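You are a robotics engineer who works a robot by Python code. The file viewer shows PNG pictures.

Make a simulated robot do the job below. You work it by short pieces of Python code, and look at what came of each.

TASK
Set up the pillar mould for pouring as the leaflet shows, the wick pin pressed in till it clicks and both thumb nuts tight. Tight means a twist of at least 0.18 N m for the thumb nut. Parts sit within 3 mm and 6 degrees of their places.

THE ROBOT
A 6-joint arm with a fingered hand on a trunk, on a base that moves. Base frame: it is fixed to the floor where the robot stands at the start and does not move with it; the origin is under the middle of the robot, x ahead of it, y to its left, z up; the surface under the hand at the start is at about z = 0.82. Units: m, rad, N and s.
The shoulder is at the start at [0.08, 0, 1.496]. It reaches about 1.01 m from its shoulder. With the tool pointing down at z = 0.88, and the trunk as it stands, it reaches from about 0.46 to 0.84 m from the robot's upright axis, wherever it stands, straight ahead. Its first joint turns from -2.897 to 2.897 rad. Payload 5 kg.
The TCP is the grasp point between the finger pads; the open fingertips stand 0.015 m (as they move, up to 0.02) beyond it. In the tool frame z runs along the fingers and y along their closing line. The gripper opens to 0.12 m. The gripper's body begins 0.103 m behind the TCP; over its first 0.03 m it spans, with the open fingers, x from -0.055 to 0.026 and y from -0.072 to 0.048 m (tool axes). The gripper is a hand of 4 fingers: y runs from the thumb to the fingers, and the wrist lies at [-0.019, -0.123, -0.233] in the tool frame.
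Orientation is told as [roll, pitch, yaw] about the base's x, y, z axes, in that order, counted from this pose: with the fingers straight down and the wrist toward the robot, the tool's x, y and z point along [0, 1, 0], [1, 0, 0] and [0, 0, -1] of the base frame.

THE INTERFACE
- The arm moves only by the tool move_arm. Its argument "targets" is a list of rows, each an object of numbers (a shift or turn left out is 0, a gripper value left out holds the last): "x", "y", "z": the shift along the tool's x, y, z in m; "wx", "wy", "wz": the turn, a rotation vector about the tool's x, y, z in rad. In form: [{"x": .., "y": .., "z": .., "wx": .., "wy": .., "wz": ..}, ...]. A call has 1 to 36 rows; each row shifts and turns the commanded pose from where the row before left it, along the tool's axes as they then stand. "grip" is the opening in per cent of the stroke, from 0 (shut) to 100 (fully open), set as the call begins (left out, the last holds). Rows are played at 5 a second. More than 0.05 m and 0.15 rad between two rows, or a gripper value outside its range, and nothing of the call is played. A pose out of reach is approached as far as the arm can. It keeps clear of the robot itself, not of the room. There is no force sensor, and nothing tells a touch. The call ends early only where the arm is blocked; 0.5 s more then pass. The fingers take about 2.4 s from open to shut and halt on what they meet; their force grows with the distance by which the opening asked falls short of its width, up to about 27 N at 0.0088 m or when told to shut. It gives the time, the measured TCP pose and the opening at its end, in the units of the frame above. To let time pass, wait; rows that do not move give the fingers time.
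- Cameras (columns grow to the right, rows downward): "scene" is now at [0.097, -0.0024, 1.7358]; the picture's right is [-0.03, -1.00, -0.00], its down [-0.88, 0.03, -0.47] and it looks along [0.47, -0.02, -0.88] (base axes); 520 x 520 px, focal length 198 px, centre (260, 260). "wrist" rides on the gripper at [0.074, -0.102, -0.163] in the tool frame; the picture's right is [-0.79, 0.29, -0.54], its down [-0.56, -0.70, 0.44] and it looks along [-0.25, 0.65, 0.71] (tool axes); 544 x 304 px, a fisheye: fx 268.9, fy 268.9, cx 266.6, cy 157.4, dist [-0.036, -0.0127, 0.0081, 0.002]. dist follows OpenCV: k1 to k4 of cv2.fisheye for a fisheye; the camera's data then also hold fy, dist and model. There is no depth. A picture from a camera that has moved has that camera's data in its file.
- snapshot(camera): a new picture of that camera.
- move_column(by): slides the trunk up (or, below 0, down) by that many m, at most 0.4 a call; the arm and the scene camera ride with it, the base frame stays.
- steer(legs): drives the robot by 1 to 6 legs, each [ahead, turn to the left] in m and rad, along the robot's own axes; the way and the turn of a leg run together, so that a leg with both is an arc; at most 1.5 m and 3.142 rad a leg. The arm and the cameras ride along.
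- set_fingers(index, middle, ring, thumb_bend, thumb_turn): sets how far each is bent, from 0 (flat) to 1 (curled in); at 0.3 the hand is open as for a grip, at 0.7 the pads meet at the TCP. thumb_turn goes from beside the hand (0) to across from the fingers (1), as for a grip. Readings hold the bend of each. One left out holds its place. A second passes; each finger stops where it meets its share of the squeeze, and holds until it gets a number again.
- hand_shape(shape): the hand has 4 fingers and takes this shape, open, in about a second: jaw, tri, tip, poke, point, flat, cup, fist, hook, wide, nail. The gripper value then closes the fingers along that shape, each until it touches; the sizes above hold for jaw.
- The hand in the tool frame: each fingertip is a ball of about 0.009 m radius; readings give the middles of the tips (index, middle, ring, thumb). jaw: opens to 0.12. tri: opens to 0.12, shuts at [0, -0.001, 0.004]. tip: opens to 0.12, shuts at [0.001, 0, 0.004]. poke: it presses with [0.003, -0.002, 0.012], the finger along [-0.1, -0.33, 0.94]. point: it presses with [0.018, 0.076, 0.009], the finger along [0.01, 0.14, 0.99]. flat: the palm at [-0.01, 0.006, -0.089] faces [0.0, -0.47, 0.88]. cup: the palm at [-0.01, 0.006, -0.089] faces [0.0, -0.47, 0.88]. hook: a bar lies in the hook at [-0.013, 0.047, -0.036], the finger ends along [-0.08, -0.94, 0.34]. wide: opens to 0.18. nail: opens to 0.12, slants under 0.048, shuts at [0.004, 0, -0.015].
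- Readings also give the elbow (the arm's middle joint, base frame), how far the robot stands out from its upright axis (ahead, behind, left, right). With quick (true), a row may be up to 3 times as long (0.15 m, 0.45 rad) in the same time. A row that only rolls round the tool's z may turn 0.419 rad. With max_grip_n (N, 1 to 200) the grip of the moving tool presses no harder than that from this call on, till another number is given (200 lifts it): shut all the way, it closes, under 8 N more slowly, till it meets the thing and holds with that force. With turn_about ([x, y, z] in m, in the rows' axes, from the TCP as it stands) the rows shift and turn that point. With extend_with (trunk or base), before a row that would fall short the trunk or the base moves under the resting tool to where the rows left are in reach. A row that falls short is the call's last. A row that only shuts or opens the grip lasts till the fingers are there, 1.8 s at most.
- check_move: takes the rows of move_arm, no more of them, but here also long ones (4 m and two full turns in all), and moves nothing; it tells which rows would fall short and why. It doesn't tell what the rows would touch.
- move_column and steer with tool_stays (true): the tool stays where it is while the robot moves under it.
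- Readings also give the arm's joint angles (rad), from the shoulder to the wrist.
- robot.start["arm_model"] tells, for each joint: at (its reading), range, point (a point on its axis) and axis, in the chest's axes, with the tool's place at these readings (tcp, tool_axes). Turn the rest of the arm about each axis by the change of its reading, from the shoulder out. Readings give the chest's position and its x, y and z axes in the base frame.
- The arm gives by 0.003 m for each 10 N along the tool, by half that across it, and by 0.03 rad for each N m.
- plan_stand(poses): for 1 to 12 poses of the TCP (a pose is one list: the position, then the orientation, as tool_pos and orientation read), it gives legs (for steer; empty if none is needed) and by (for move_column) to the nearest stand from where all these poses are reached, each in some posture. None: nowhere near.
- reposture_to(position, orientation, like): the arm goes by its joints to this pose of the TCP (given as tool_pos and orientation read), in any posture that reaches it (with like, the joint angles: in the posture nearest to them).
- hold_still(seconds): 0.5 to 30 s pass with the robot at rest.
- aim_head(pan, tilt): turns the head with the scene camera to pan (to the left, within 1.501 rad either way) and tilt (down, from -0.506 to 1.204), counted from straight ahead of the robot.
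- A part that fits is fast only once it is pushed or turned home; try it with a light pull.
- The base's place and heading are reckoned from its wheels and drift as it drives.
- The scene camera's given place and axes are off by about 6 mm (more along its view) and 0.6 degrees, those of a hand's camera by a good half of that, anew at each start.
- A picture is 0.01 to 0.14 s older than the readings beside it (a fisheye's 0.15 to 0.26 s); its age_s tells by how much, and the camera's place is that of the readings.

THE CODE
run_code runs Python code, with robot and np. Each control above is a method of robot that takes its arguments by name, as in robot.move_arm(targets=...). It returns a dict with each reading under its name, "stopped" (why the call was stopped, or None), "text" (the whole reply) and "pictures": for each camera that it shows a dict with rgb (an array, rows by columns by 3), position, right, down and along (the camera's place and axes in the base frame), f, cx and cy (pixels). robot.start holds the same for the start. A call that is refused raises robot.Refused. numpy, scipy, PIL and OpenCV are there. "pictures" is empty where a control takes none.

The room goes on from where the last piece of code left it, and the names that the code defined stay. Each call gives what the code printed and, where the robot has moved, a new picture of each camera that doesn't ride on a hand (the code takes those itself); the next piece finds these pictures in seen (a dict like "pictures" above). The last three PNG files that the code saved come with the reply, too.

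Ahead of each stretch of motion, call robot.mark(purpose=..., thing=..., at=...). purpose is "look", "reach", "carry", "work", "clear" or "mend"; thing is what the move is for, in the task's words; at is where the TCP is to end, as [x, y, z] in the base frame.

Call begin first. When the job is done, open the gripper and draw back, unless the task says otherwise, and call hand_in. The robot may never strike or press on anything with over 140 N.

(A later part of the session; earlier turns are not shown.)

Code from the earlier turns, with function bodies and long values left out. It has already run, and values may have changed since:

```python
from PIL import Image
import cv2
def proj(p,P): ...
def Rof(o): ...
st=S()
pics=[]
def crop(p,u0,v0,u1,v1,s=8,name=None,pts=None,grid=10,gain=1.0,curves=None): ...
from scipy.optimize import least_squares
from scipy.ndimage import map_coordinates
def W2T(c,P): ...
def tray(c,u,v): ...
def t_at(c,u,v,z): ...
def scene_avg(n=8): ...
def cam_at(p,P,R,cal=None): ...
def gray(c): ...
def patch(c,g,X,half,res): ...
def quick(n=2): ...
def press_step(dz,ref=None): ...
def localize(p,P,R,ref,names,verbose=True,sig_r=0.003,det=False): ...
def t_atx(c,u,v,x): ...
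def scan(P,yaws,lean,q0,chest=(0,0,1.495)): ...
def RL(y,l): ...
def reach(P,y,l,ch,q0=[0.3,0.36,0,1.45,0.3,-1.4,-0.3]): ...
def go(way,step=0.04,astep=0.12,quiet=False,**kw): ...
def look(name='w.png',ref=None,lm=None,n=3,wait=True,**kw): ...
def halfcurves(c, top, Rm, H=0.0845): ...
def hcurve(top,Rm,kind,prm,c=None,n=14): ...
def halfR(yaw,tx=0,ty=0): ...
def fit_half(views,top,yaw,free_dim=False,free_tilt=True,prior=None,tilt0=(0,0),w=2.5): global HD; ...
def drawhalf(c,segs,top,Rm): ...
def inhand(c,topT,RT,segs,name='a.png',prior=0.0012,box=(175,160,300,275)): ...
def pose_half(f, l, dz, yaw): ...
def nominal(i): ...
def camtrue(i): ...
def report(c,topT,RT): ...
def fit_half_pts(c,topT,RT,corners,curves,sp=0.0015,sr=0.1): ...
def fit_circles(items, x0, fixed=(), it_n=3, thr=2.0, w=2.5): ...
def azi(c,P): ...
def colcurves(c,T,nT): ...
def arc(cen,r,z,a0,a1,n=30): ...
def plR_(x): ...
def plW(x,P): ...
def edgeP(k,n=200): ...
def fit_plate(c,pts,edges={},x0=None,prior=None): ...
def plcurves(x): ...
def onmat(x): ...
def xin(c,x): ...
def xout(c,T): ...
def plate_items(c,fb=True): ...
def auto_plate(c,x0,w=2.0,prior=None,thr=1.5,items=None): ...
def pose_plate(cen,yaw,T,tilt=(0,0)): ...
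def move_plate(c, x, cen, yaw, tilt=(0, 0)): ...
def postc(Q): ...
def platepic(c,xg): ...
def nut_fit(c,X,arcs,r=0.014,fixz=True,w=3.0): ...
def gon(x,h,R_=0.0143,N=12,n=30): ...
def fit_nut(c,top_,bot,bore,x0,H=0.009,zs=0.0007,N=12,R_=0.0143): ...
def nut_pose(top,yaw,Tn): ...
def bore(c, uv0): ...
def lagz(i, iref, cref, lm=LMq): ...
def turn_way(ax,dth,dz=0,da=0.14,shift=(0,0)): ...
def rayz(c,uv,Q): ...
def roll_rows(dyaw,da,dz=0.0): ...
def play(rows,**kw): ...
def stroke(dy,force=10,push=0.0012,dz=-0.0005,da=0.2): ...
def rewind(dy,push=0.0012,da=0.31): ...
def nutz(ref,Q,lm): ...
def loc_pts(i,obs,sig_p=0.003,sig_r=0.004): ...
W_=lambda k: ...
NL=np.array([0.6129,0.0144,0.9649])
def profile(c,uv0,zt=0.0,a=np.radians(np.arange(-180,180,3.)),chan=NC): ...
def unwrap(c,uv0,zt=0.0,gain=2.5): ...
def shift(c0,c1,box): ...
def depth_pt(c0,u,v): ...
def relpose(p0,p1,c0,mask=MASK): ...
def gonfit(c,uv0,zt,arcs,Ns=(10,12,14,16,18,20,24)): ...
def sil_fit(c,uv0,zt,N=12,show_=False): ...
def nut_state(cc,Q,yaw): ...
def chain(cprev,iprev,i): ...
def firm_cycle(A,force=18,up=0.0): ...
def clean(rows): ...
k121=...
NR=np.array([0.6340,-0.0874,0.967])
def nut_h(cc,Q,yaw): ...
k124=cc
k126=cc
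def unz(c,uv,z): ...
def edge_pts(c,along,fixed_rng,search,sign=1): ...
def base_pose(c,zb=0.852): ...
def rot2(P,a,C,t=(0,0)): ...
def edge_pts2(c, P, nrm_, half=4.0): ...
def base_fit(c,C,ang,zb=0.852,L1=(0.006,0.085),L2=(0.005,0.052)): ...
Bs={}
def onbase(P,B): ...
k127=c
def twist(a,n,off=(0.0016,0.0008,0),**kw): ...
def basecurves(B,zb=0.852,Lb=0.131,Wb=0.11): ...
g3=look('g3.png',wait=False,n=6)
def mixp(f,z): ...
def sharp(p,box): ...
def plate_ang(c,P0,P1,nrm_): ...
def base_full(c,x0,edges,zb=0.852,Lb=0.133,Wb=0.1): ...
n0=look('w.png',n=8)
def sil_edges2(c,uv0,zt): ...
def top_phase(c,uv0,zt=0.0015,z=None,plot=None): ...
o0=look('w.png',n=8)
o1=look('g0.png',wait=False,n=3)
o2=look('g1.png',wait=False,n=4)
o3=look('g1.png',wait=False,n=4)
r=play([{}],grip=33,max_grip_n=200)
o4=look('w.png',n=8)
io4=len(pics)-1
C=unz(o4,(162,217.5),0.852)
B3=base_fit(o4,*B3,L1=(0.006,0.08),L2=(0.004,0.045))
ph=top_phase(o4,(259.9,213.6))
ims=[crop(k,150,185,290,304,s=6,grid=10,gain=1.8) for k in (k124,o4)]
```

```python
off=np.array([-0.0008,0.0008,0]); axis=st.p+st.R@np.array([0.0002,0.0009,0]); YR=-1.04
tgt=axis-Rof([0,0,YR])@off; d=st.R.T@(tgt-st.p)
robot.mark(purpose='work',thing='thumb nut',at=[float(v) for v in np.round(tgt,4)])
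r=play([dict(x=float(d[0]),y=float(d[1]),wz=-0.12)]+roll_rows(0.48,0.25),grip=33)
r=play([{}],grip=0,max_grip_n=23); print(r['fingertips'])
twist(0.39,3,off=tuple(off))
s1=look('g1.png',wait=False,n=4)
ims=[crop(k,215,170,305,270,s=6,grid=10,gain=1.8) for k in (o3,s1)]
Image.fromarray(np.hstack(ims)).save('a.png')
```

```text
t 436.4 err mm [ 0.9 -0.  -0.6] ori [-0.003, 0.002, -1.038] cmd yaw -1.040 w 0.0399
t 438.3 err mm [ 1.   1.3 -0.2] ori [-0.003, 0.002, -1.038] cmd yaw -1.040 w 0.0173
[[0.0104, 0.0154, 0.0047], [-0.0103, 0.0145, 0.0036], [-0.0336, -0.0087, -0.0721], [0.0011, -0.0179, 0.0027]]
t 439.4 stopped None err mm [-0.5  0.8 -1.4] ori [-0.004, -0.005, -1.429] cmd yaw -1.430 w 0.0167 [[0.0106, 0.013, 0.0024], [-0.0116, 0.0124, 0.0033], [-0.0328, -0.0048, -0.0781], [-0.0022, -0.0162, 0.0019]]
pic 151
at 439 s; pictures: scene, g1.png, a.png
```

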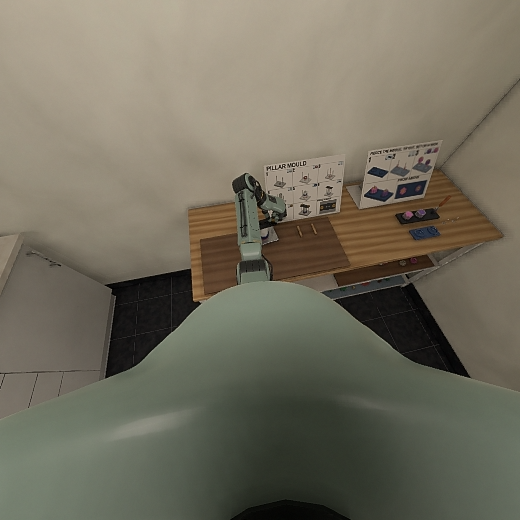

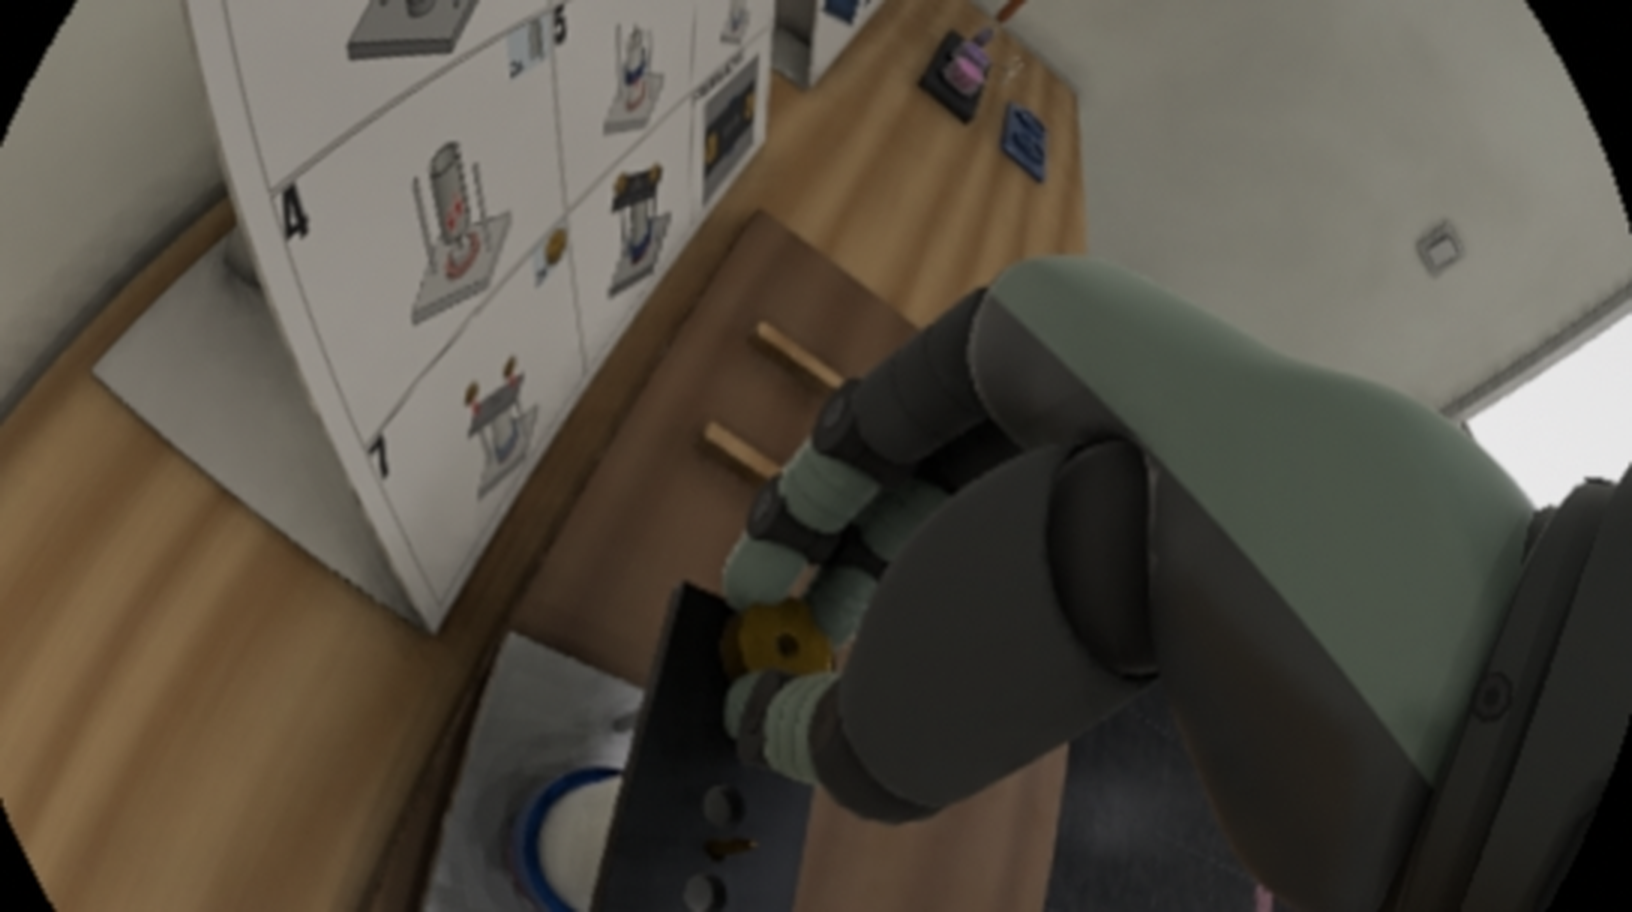

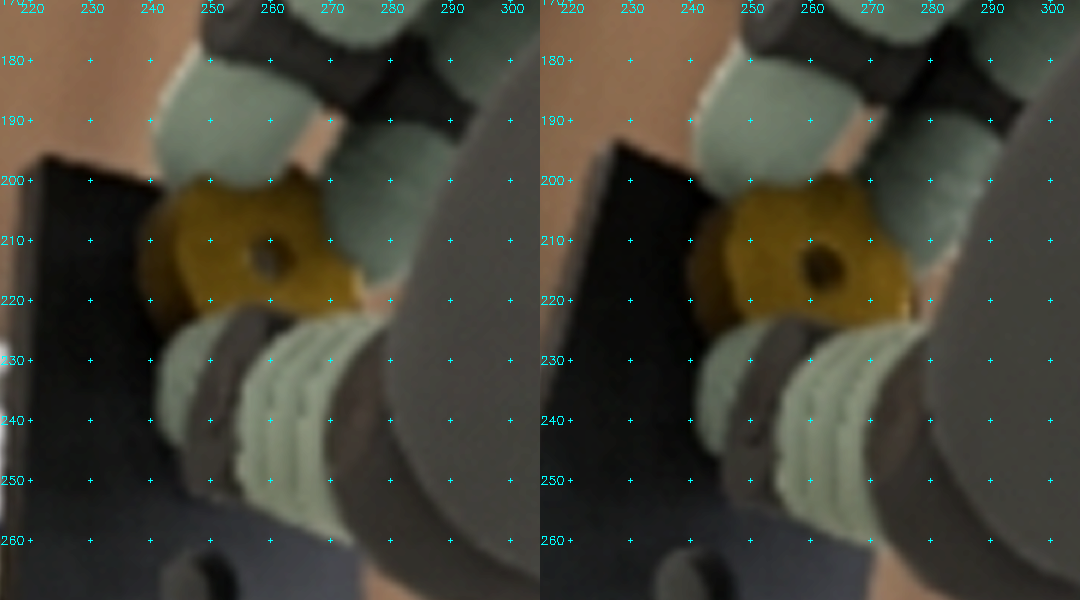

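```python
twist(0.21,2,off=tuple(off))
s2=look('g1.png',wait=False,n=4)
r=play([{}],grip=33,max_grip_n=200)
s3=look('w.png',n=8); is3=len(pics)-1
cc=chain(o4,io4,is3)
B4=base_fit(cc,*B3,L1=(0.006,0.08),L2=(0.004,0.045)); B4=base_fit(cc,*B4,L1=(0.006,0.08),L2=(0.004,0.045))
x=nut_fit(cc,np.r_[onbase(NR,B4)[:2],0.9635],[(-3.64,1.86)]); uv=proj(cc,x[:3]); print(uv)
ph=top_phase(cc,uv); print('rel %.1f'%((ph-B4[1])%30))
ims=[crop(k,215,170,305,270,s=6,grid=10,gain=1.8) for k in (o4,s2,s3)]
Image.fromarray(np.hstack(ims)).save('a.png')
```

```text
t 440.2 stopped None err mm [ 0.3  0.6 -0.9] ori [-0.003, -0.005, -1.636] cmd yaw -1.640 w 0.0135 [[0.0108, 0.0125, 0.0029], [-0.0105, 0.0138, 0.0039], [-0.0328, -0.0048, -0.0781], [-0.0051, -0.0157, 0.0021]]
pic 152
t 441.9 err mm [ 0.1 -0.5 -1.1] ori [-0.003, -0.003, -1.638] cmd yaw -1.640 w 0.04
pic 153
rel dP mm [ 1.24 -0.13  0.25] dR mrad [-4.93 -0.87 -0.82] n 257 med res 0.07 sd [0.02 0.03 0.04 0.12 0.16 0.07]
corner [ 0.70864 -0.071  ] ang 18.45 rms 0.43
corner [ 0.70864 -0.071  ] ang 18.45 rms 0.43
[ 0.6525 -0.071   0.9635  0.0135] rms 0.42 52
[260.83841798 215.03612325]
phase 1.7 amp 0.125 quarters [(np.float64(3.3), np.float64(0.13)), (np.float64(3.6), np.float64(0.1)), (np.float64(0.7), np.float64(0.12)), (np.float64(29.3), np.float64(0.23))]
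rel 13.2
at 442 s; pictures: scene, g1.png, w.png, a.png
```

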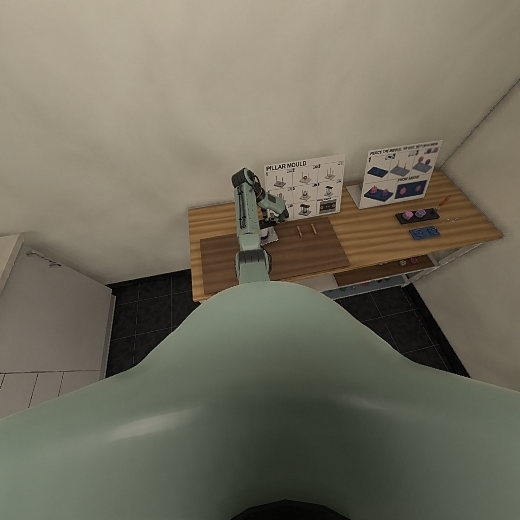

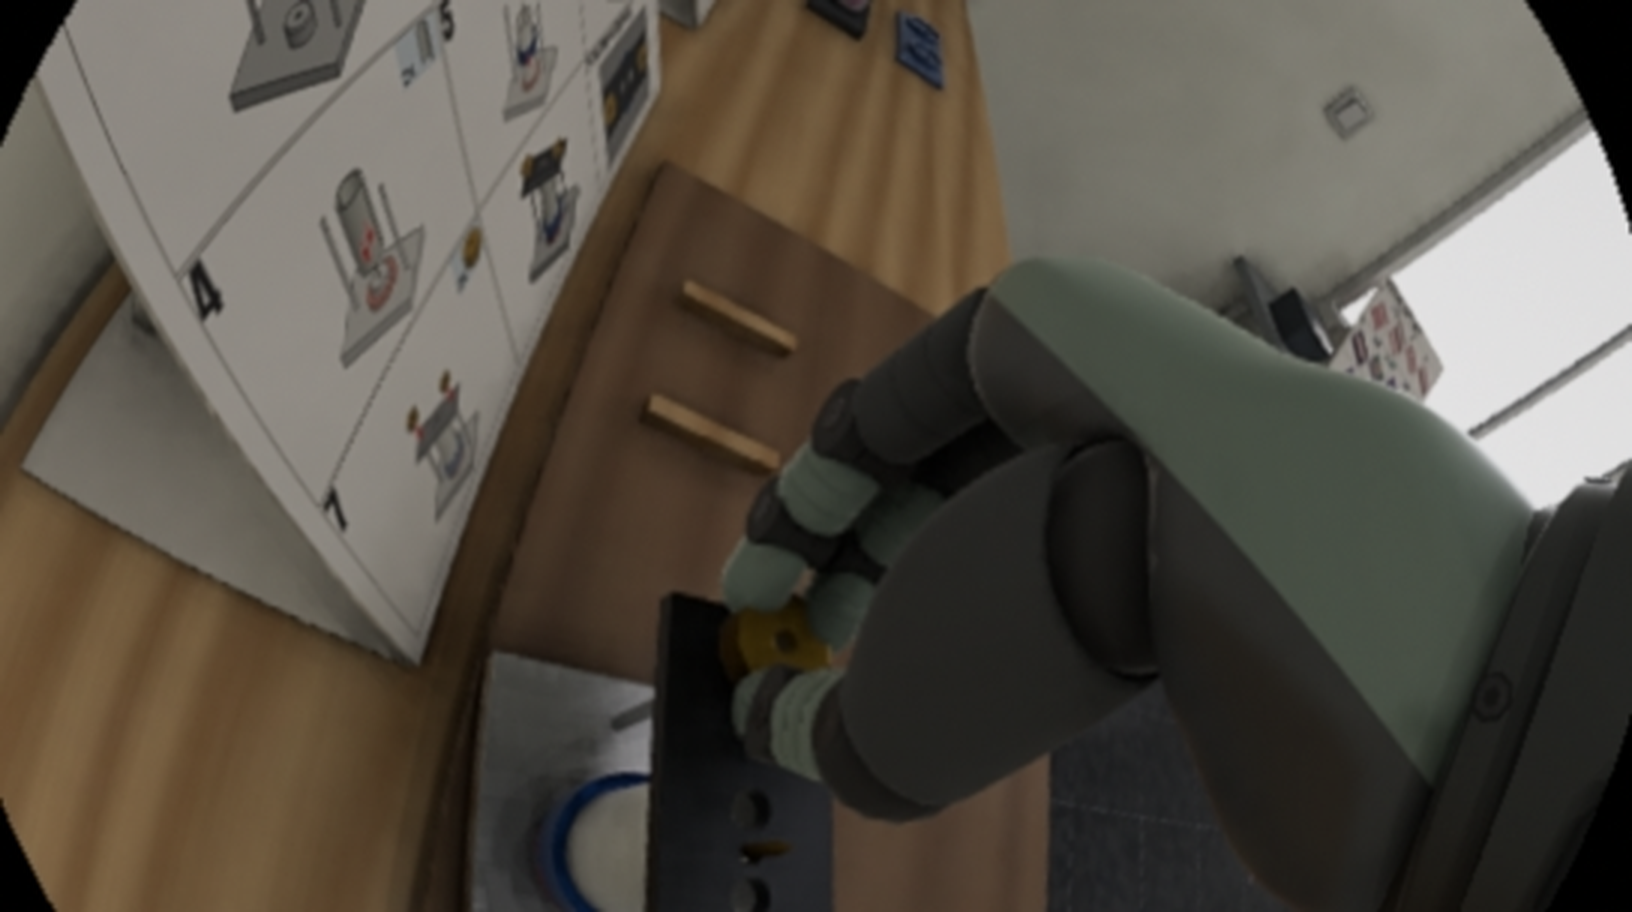

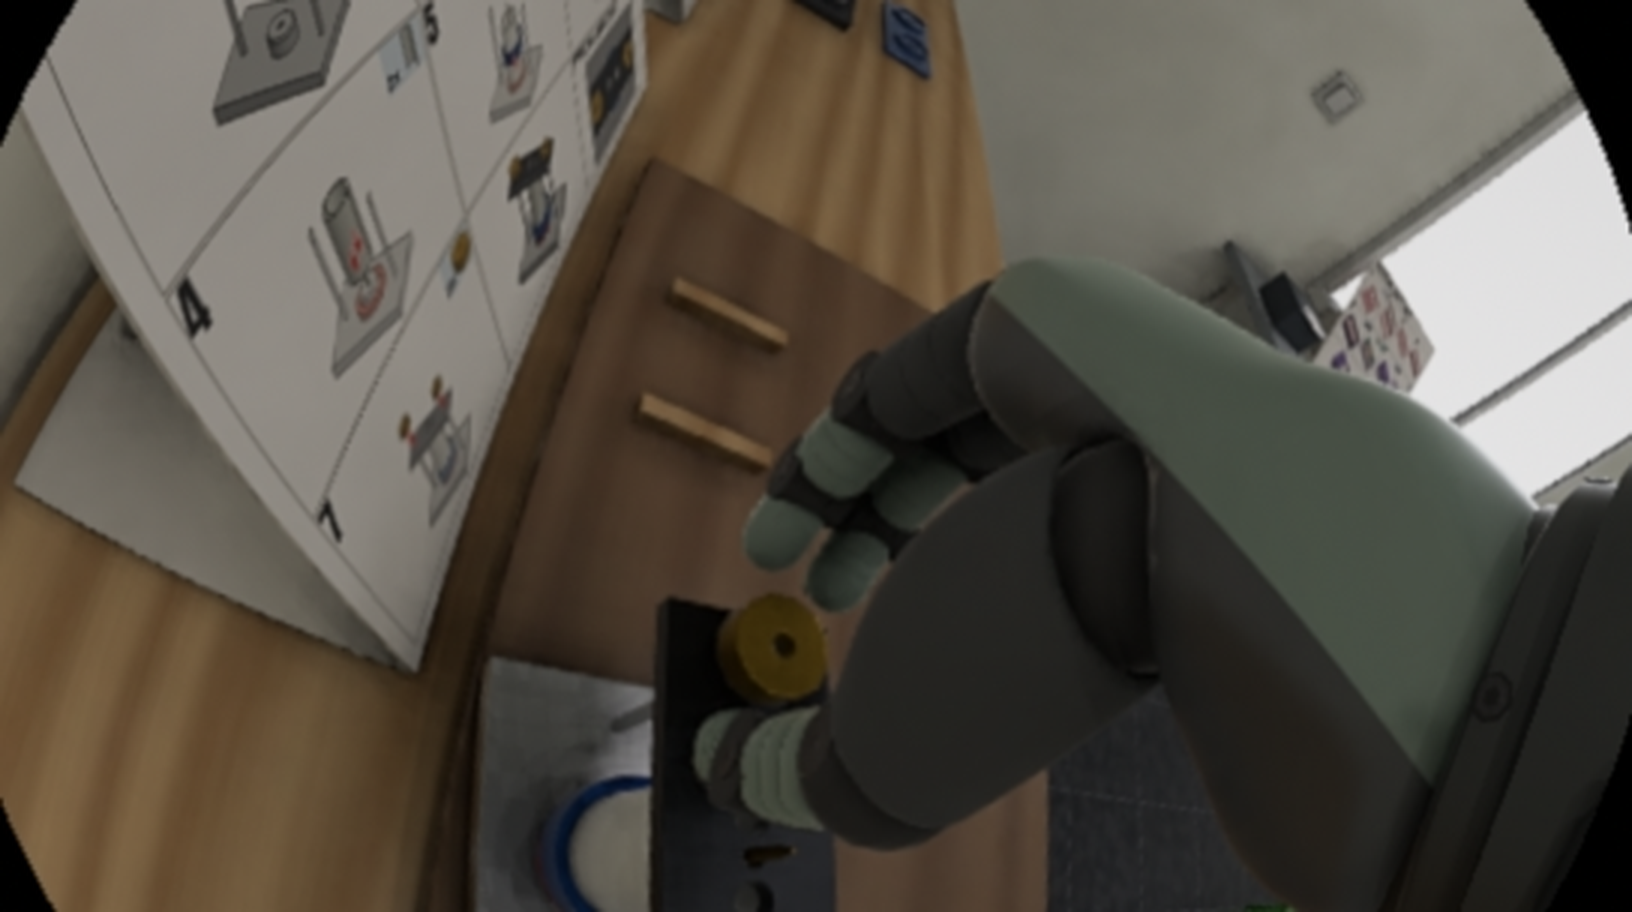

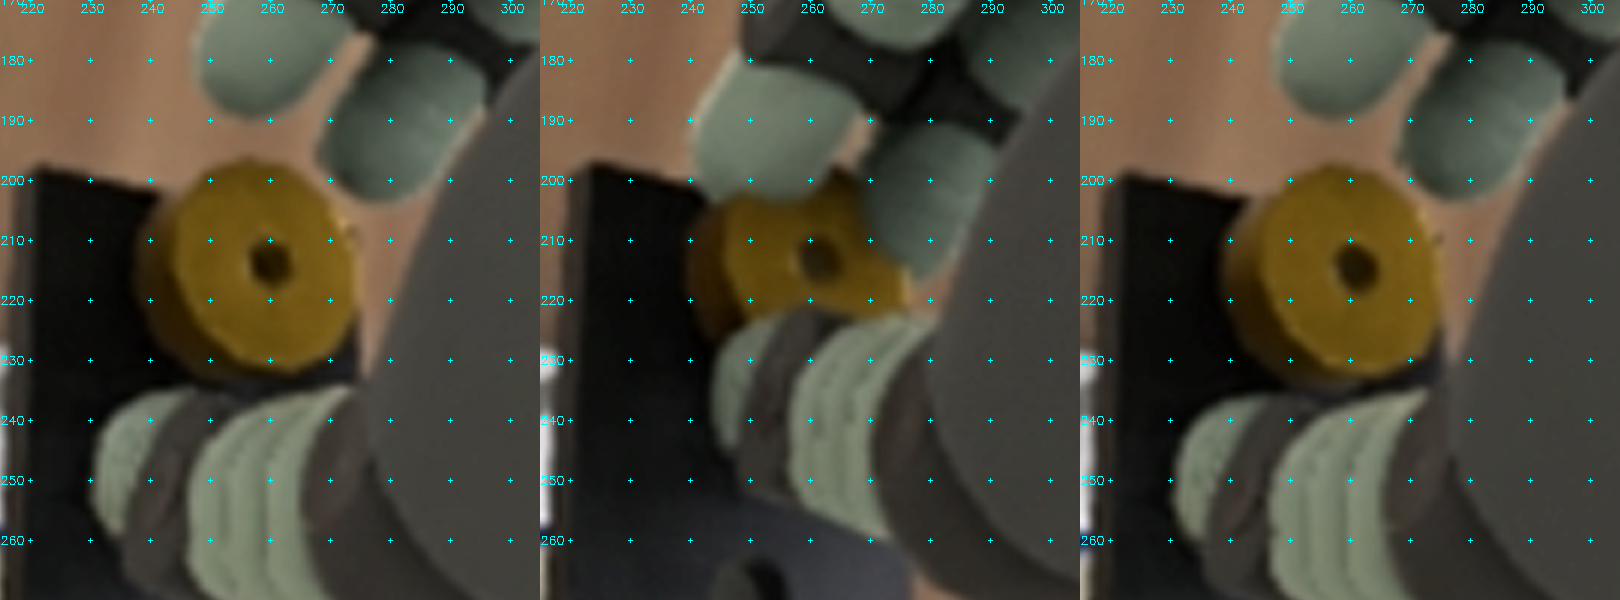

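```python
p0=st.p.copy(); mid_=p0+[-0.012,-0.006,0.04]; fin=np.array([0.54,-0.14,1.03])
robot.mark(purpose='clear',thing='thumb nut',at=[float(v) for v in fin])
r=go([(p0+[0,0,0.022],Rof([0,0,-1.2]),0.008),(mid_,Rof([0,0,-0.62]))],step=0.02,astep=0.147,grip=33)
t1=look('w.png',n=8)
NL6=onbase(NL,B4); NL6[2]=0.9621; print(NL6,proj(t1,NL6))
```

```text
t 444.3 pos [0.6427, -0.078, 1.0036] ori [-0.001, 0.005, -0.616] w 0.0401 stop None 
  q [0.045, 0.412, 0.0, 1.688, -0.332, -1.543, 0.485] bend [0.57, 0.57, 0.95, 0.57, 1.0] chest [-0.0577, -0.0005, 1.4565]
  err mm [ 1.1 -0.9 -0.6] ang [0.002 0.005 0.004]
pic 154
[0.62068064 0.02628888 0.9621    ] [118.03889452 260.69362407]
at 445 s; pictures: scene, w.png
```

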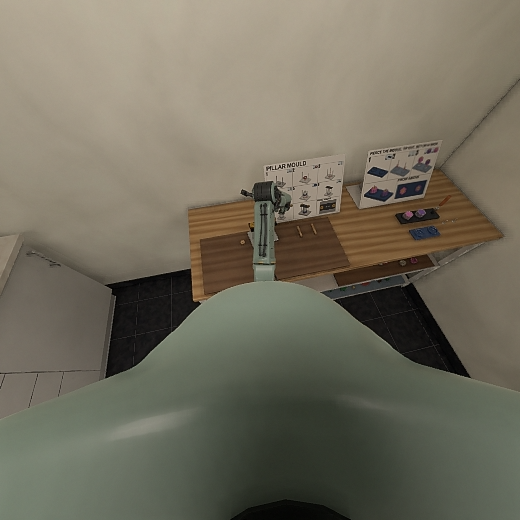

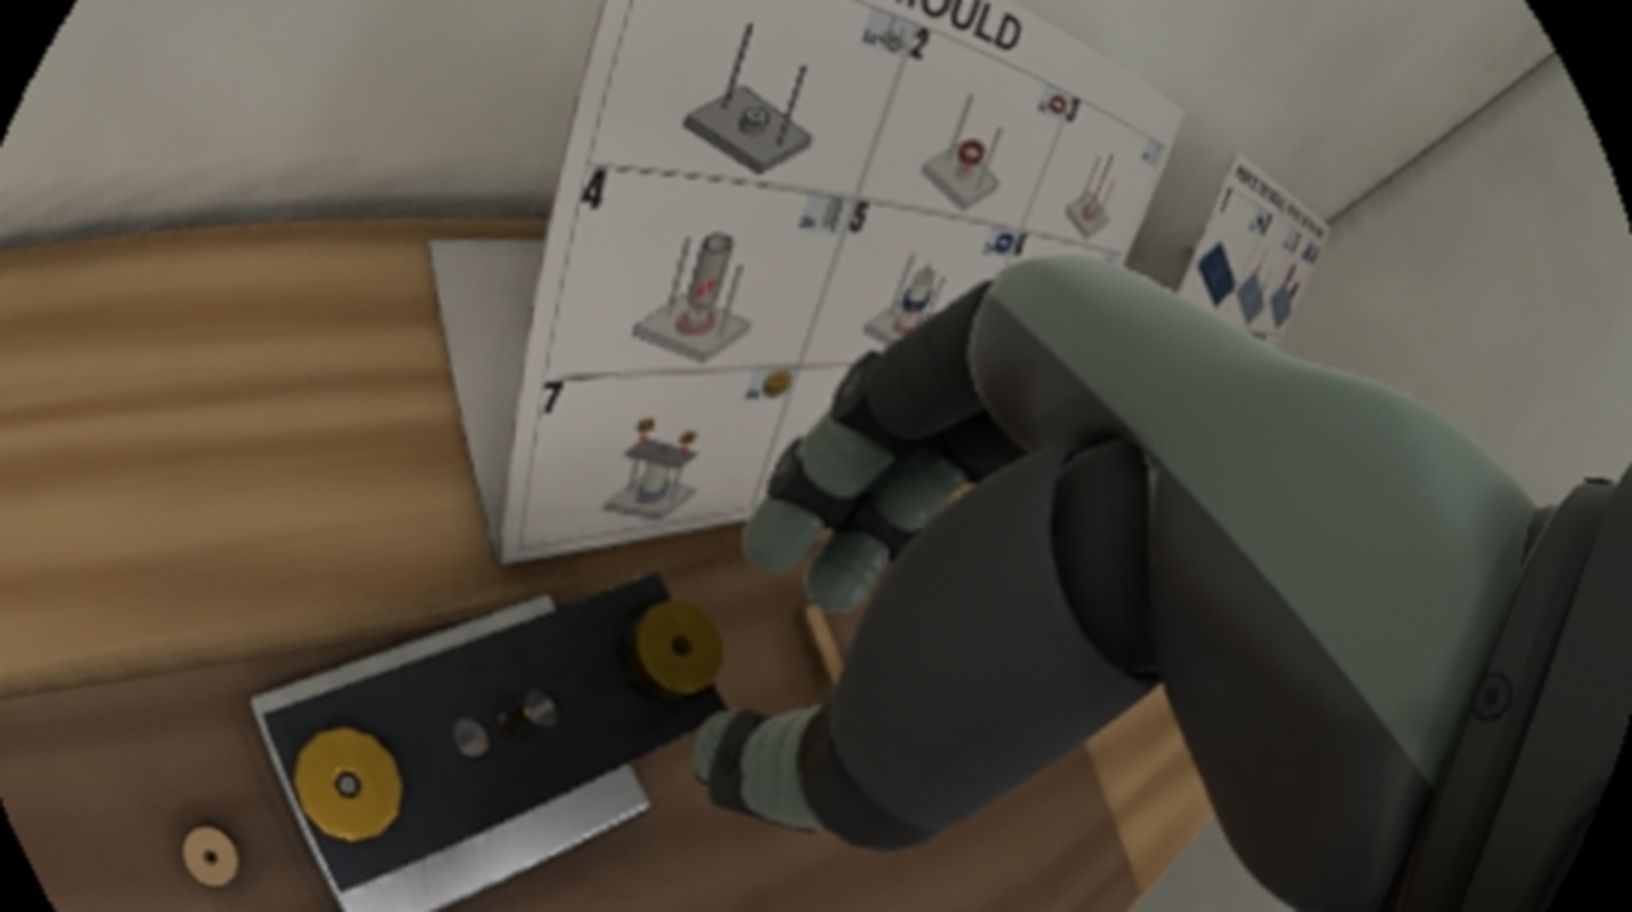

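```python
def ctr(c,uv,z):
    rgb=c['rgb'].astype(float); Y=(rgb[...,0]+rgb[...,1])/2-rgb[...,2]; Cw=np.r_[unz(c,uv,z),z]
    for it in range(3):
        th=np.radians(np.arange(0,360,4.0)); rr=np.arange(0.0108,0.0168,0.00005); r=[]
        for a in th:
            q=proj(c,Cw+np.stack([rr*np.cos(a),rr*np.sin(a),0*rr],1)); v=map_coordinates(Y,[q[:,1],q[:,0]],order=3)
            g=-np.gradient(cv2.GaussianBlur(v[None],(0,0),4)[0]); r.append(rr[g[10:-10].argmax()+10])
        s=least_squares(lambda x:(x[0]+x[1]*np.cos(th)+x[2]*np.sin(th)-np.array(r))*1e3,[0.0138,0,0],loss='soft_l1',f_scale=0.2); Cw[:2]+=s.x[1:]
    return Cw,s.x[0]
for nm,c_,uvl,uvr in (('127',k127,(131.5,275.5),(258.4,213.1)),('n0',n0,(123,260),(258.1,214.7)),('t1',t1,(116,261.3),(226.5,215.3))):
    L_,rl=ctr(c_,uvl,0.9625); R_,rr_=ctr(c_,uvr,0.9625); v=L_-R_; ang=np.degrees(np.arctan2(-v[0],v[1]))
    print(nm,'ang %.2f dist %.4f r %.4f %.4f'%(ang,np.linalg.norm(v),rl,rr_))
    ph=top_phase(c_,proj(c_,L_),z=0.9625); print('   left rel %.1f'%((ph-ang)%30))
    ph=top_phase(c_,proj(c_,R_),z=0.9625); print('   right rel %.1f'%((ph-ang)%30))
ims=[crop(c_,int(u)-30,int(v)-28,int(u)+30,int(v)+28,s=9,grid=0,gain=1.4) for c_,(u,v) in ((k127,(131.5,275.5)),(n0,(123,260)),(t1,(116,261.3)))]
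Image.fromarray(np.hstack(ims)).save('a.png')
```

```text
127 ang 9.03 dist 0.1042 r 0.0138 0.0138
phase 11.0 amp 0.128 quarters [(np.float64(10.6), np.float64(0.12)), (np.float64(11.3), np.float64(0.14)), (np.float64(9.9), np.float64(0.11)), (np.float64(11.9), np.float64(0.13))]
   left rel 2.0
phase 15.6 amp 0.034 quarters [(np.float64(11.8), np.float64(0.04)), (np.float64(24.2), np.float64(0.05)), (np.float64(14.5), np.float64(0.1)), (np.float64(14.5), np.float64(0.05))]
   right rel 6.6
n0 ang 7.12 dist 0.1047 r 0.0138 0.0139
phase 11.4 amp 0.131 quarters [(np.float64(11.4), np.float64(0.12)), (np.float64(11.6), np.float64(0.14)), (np.float64(11.2), np.float64(0.14)), (np.float64(11.5), np.float64(0.13))]
   left rel 4.3
phase 17.0 amp 0.093 quarters [(np.float64(17.4), np.float64(0.11)), (np.float64(18.0), np.float64(0.05)), (np.float64(16.7), np.float64(0.14)), (np.float64(15.7), np.float64(0.09))]
   right rel 9.9
t1 ang 17.96 dist 0.1043 r 0.0138 0.0139
phase 25.3 amp 0.115 quarters [(np.float64(25.4), np.float64(0.11)), (np.float64(24.9), np.float64(0.12)), (np.float64(25.1), np.float64(0.1)), (np.float64(26.0), np.float64(0.12))]
   left rel 7.4
phase 2.3 amp 0.094 quarters [(np.float64(3.5), np.float64(0.1)), (np.float64(5.4), np.float64(0.11)), (np.float64(1.8), np.float64(0.13)), (np.float64(26.0), np.float64(0.18))]
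   right rel 14.3
at 445 s; pictures: a.png
```

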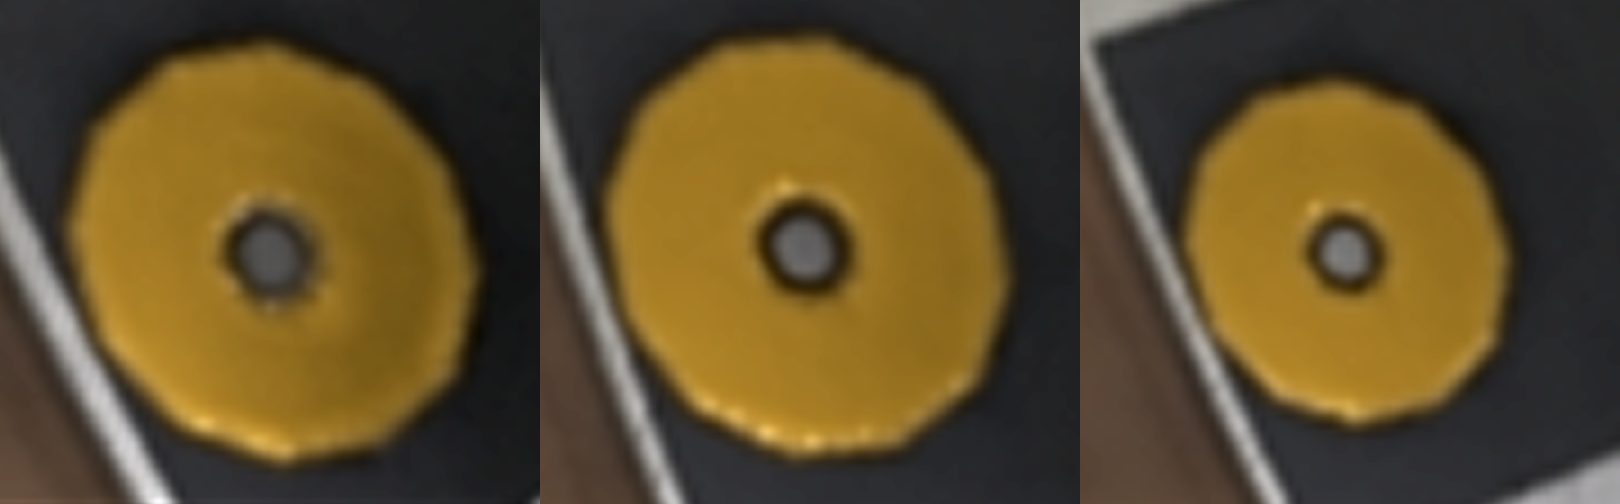

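```python
L_,_=ctr(t1,(116,261.3),0.9625); R_,_=ctr(t1,(226.5,215.3),0.9625); print(L_,R_,axis)
NL7=L_.copy(); NL7[:2]+=0.6*(axis[:2]-R_[:2])
off=np.array([-0.0008,0.0008,0]); YL=-0.55
tgt=np.r_[NL7[:2],0.9638]-Rof([0,0,YL])@off; p0=st.p.copy()
robot.mark(purpose='mend',thing='thumb nut',at=[float(v) for v in np.round(tgt,4)])
way=[(mixp(0.5,1.002),Rof([0,0,-0.58])),(mixp(0.9,0.995),Rof([0,0,YL])),(mixp(1,0.986),Rof([0,0,YL])),(tgt,Rof([0,0,YL]),0.008)]
r=go(way,step=0.022,astep=0.146,grip=33)
u0=look('w.png',n=8); iu0=len(pics)-1
Cw,r_=ctr(u0,(260,214),0.9625); uv=proj(u0,Cw); print(uv,W2T(u0,Cw)*1e3,r_)
ph=top_phase(u0,uv,z=0.9625); print('rel %.1f'%((ph-17.96)%30))
crop(u0,190,160,330,290,s=7,name='b.png',grid=0,gain=1.5)
```

```text
[0.62054278 0.02827331 0.9625    ] [ 0.65269703 -0.07094492  0.9625    ] [ 0.65279591 -0.07185638  0.9642    ]
t 446.9 pos [0.6185, 0.0279, 0.9633] ori [-0.006, 0.008, -0.55] w 0.0401 stop None 
  q [-0.154, 0.33, 0.0, 1.695, -0.4, -1.518, 0.62] bend [0.57, 0.57, 0.95, 0.57, 1.0] chest [-0.0576, -0.0002, 1.4565]
  err mm [-1.8 -0.9 -0.5] ang [-0.001  0.01   0.   ]
pic 155
[259.94415773 211.64543118] [0.13327739 2.40443239 1.3       ] 0.014388293390786617
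phase 26.7 amp 0.059 quarters [(np.float64(3.7), np.float64(0.02)), (np.float64(25.4), np.float64(0.09)), (np.float64(28.8), np.float64(0.1)), (np.float64(23.1), np.float64(0.08))]
rel 8.8
at 447 s; pictures: scene, w.png, b.png
```

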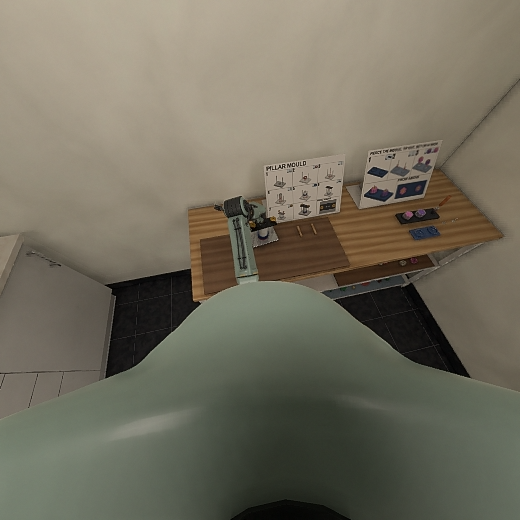

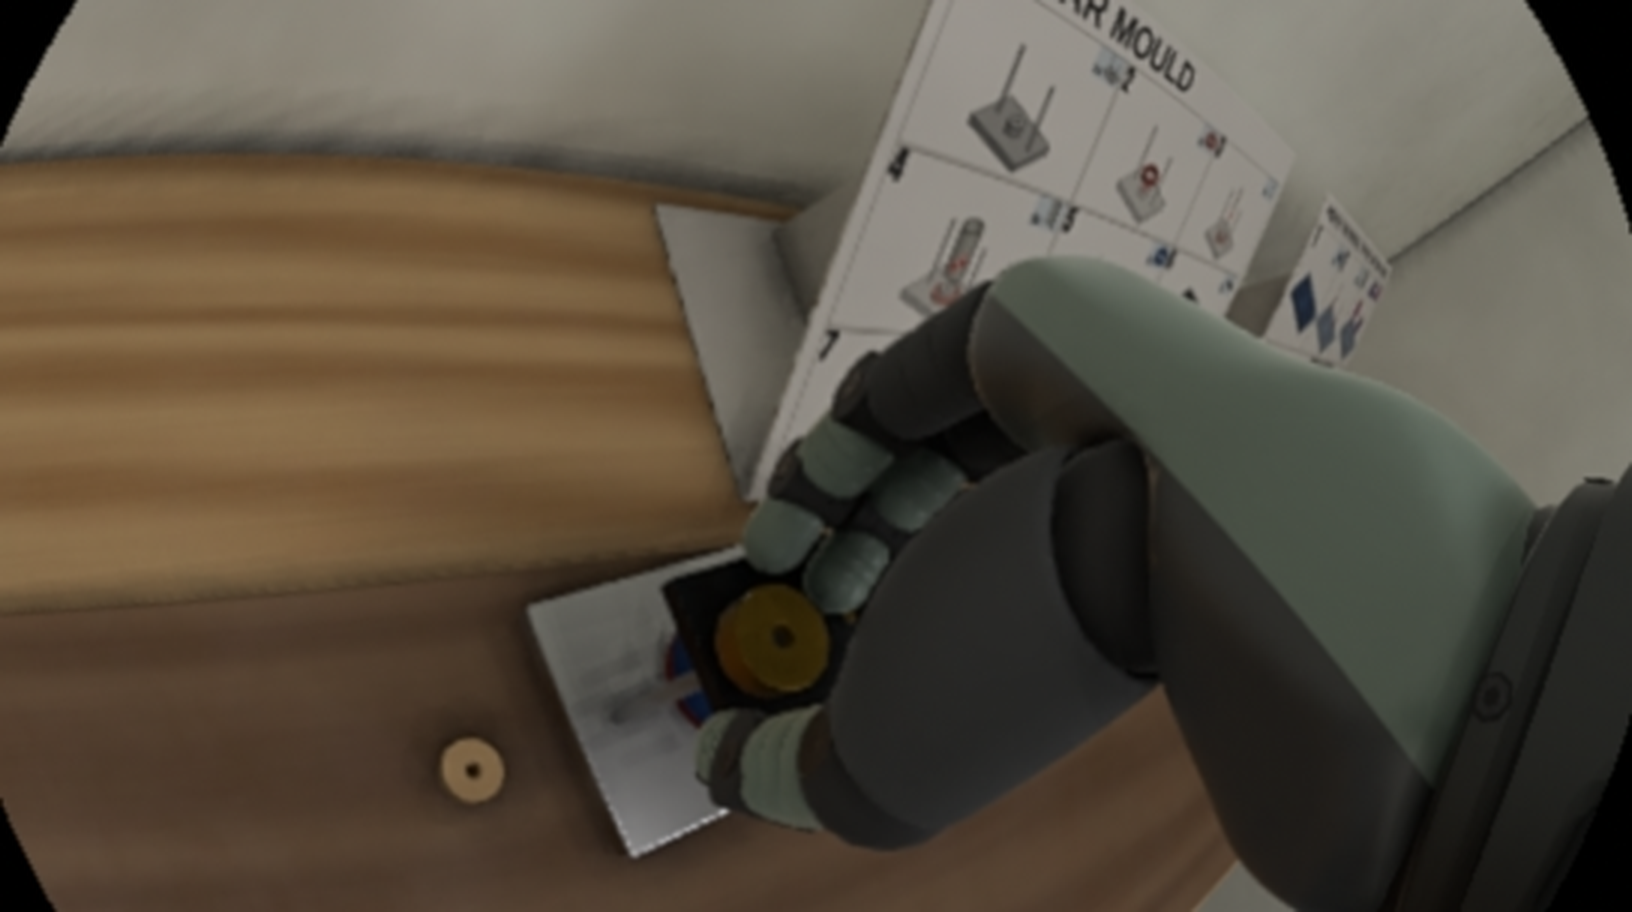

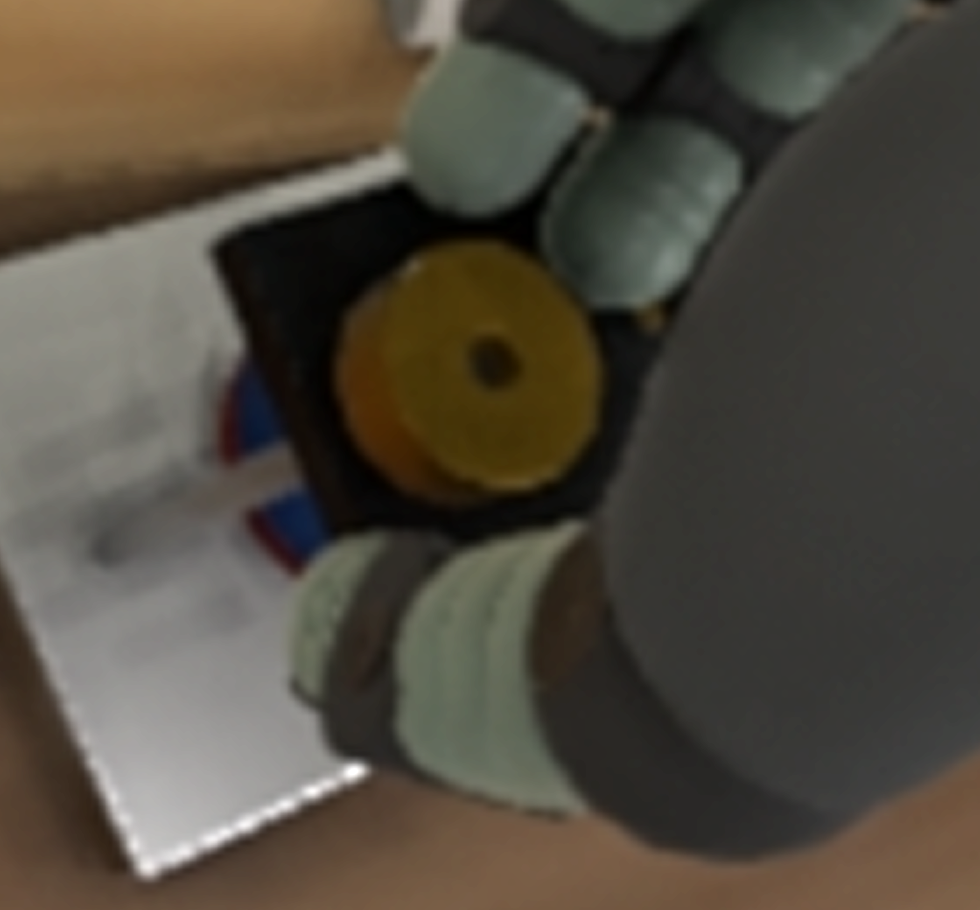

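```python
a_=t_at(u0,260.6,211.8,0.0013); b_=t_at(u0,260.9,214.6,0.0013); print(a_,b_); d=a_-b_
robot.mark(purpose='work',thing='thumb nut',at=[float(v) for v in np.round(st.p+st.R@np.r_[d[:2],0],4)])
r=play([dict(x=float(d[0]),y=float(d[1]))],grip=33)
r=play([{}],grip=0,max_grip_n=23); print(r['fingertips'])
twist(0.39,3,off=tuple(off))
u1=look('g1.png',wait=False,n=4)
ims=[crop(k,215,170,305,270,s=6,grid=10,gain=1.8) for k in (s1,u1)]
Image.fromarray(np.hstack(ims)).save('a.png')
```

```text
[-0.00041867  0.00259896  0.0013    ] [-0.00145369  0.00062332  0.0013    ]
t 448.1 err mm [-0.7  0.  -0.8] ori [-0.006, 0.008, -0.55] cmd yaw -0.550 w 0.0401
t 449.4 err mm [-0.1  0.2 -0.1] ori [-0.006, 0.012, -0.548] cmd yaw -0.550 w 0.0147
[[0.0116, 0.0132, 0.0046], [-0.0109, 0.0166, 0.0049], [-0.0327, -0.0082, -0.0652], [-0.0001, -0.0188, 0.0042]]
t 450.5 stopped None err mm [-0.3  2.5 -0.2] ori [-0.004, 0.0, -0.928] cmd yaw -0.940 w 0.0107 [[0.0115, 0.0089, 0.003], [-0.0128, 0.0145, 0.005], [-0.0326, -0.0059, -0.0772], [-0.0036, -0.0148, 0.0033]]
pic 156
at 451 s; pictures: scene, g1.png, a.png
```

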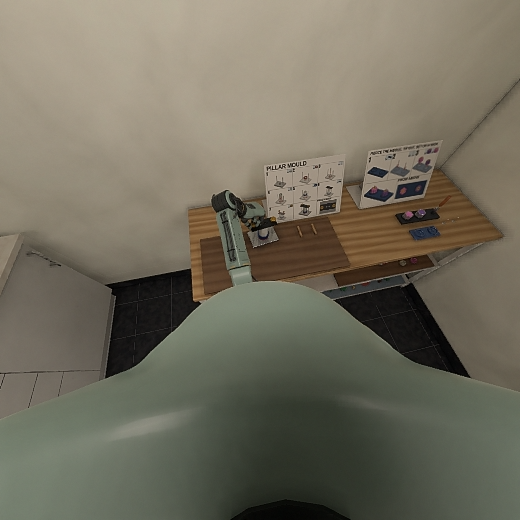

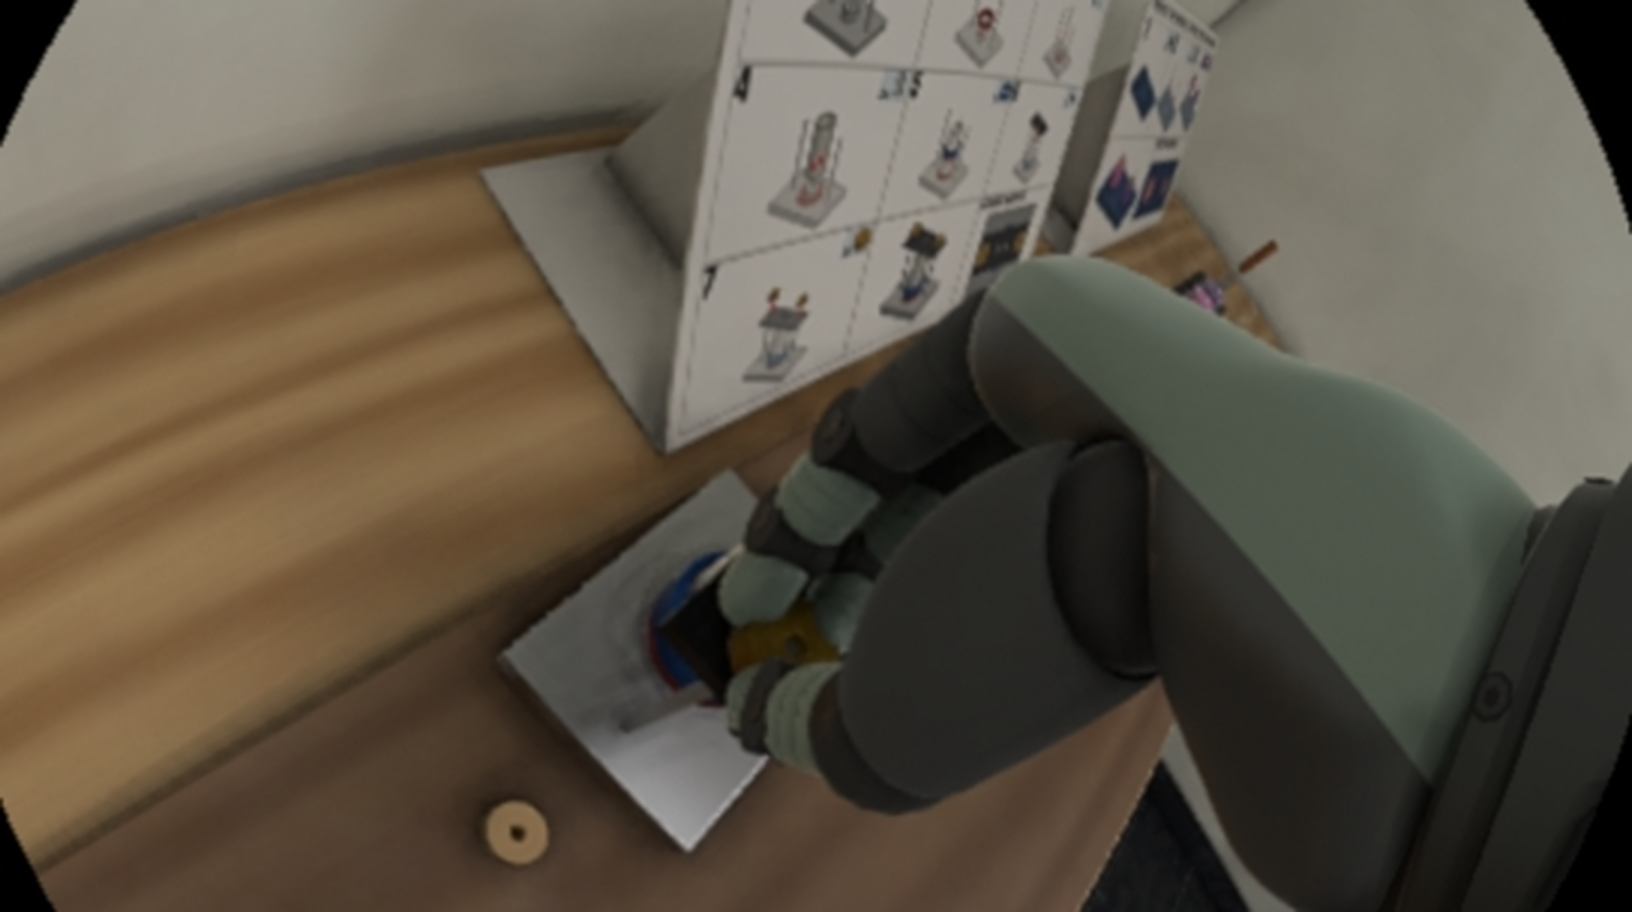

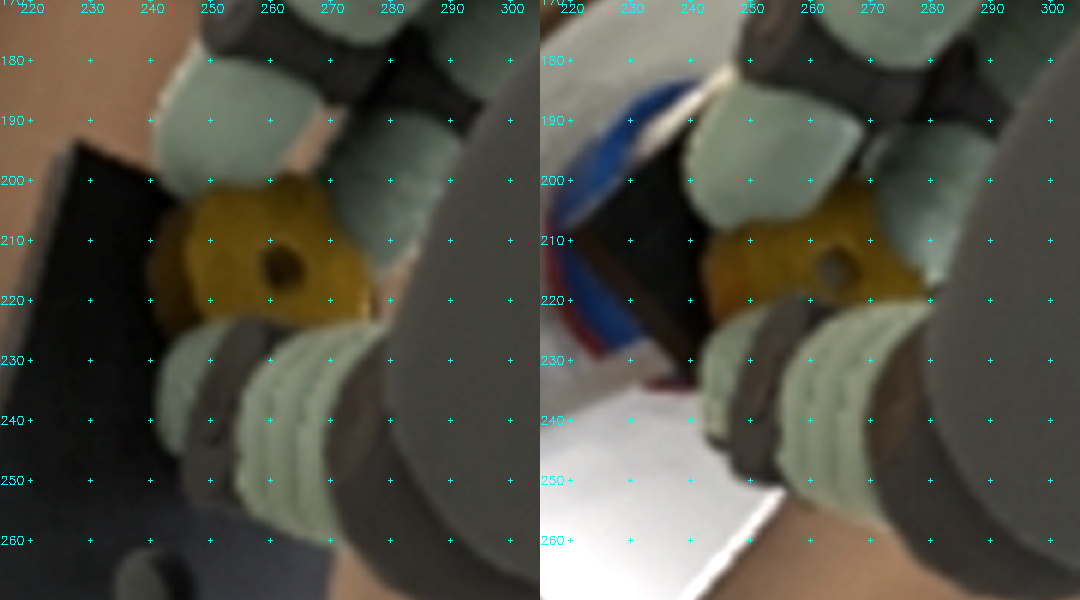

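```python
twist(0.15,2,off=tuple(off))
u2=look('g1.png',wait=False,n=4)
r=play([{}],grip=33,max_grip_n=200)
u3=look('w.png',n=8); iu3=len(pics)-1
ims=[crop(k,215,170,305,270,s=6,grid=10,gain=1.8) for k in (u1,u2,u3)]
Image.fromarray(np.hstack(ims)).save('a.png')
```

```text
t 451.4 stopped None err mm [-0.2  2.5 -0.3] ori [-0.003, 0.004, -1.082] cmd yaw -1.090 w 0.0096 [[0.0115, 0.0089, 0.003], [-0.0128, 0.0145, 0.005], [-0.0326, -0.006, -0.0777], [-0.0021, -0.0151, 0.0031]]
pic 157
t 453.0 err mm [-1.4  1.3 -0.1] ori [-0.003, 0.003, -1.087] cmd yaw -1.090 w 0.0383
pic 158
at 454 s; pictures: scene, g1.png, w.png, a.png
```

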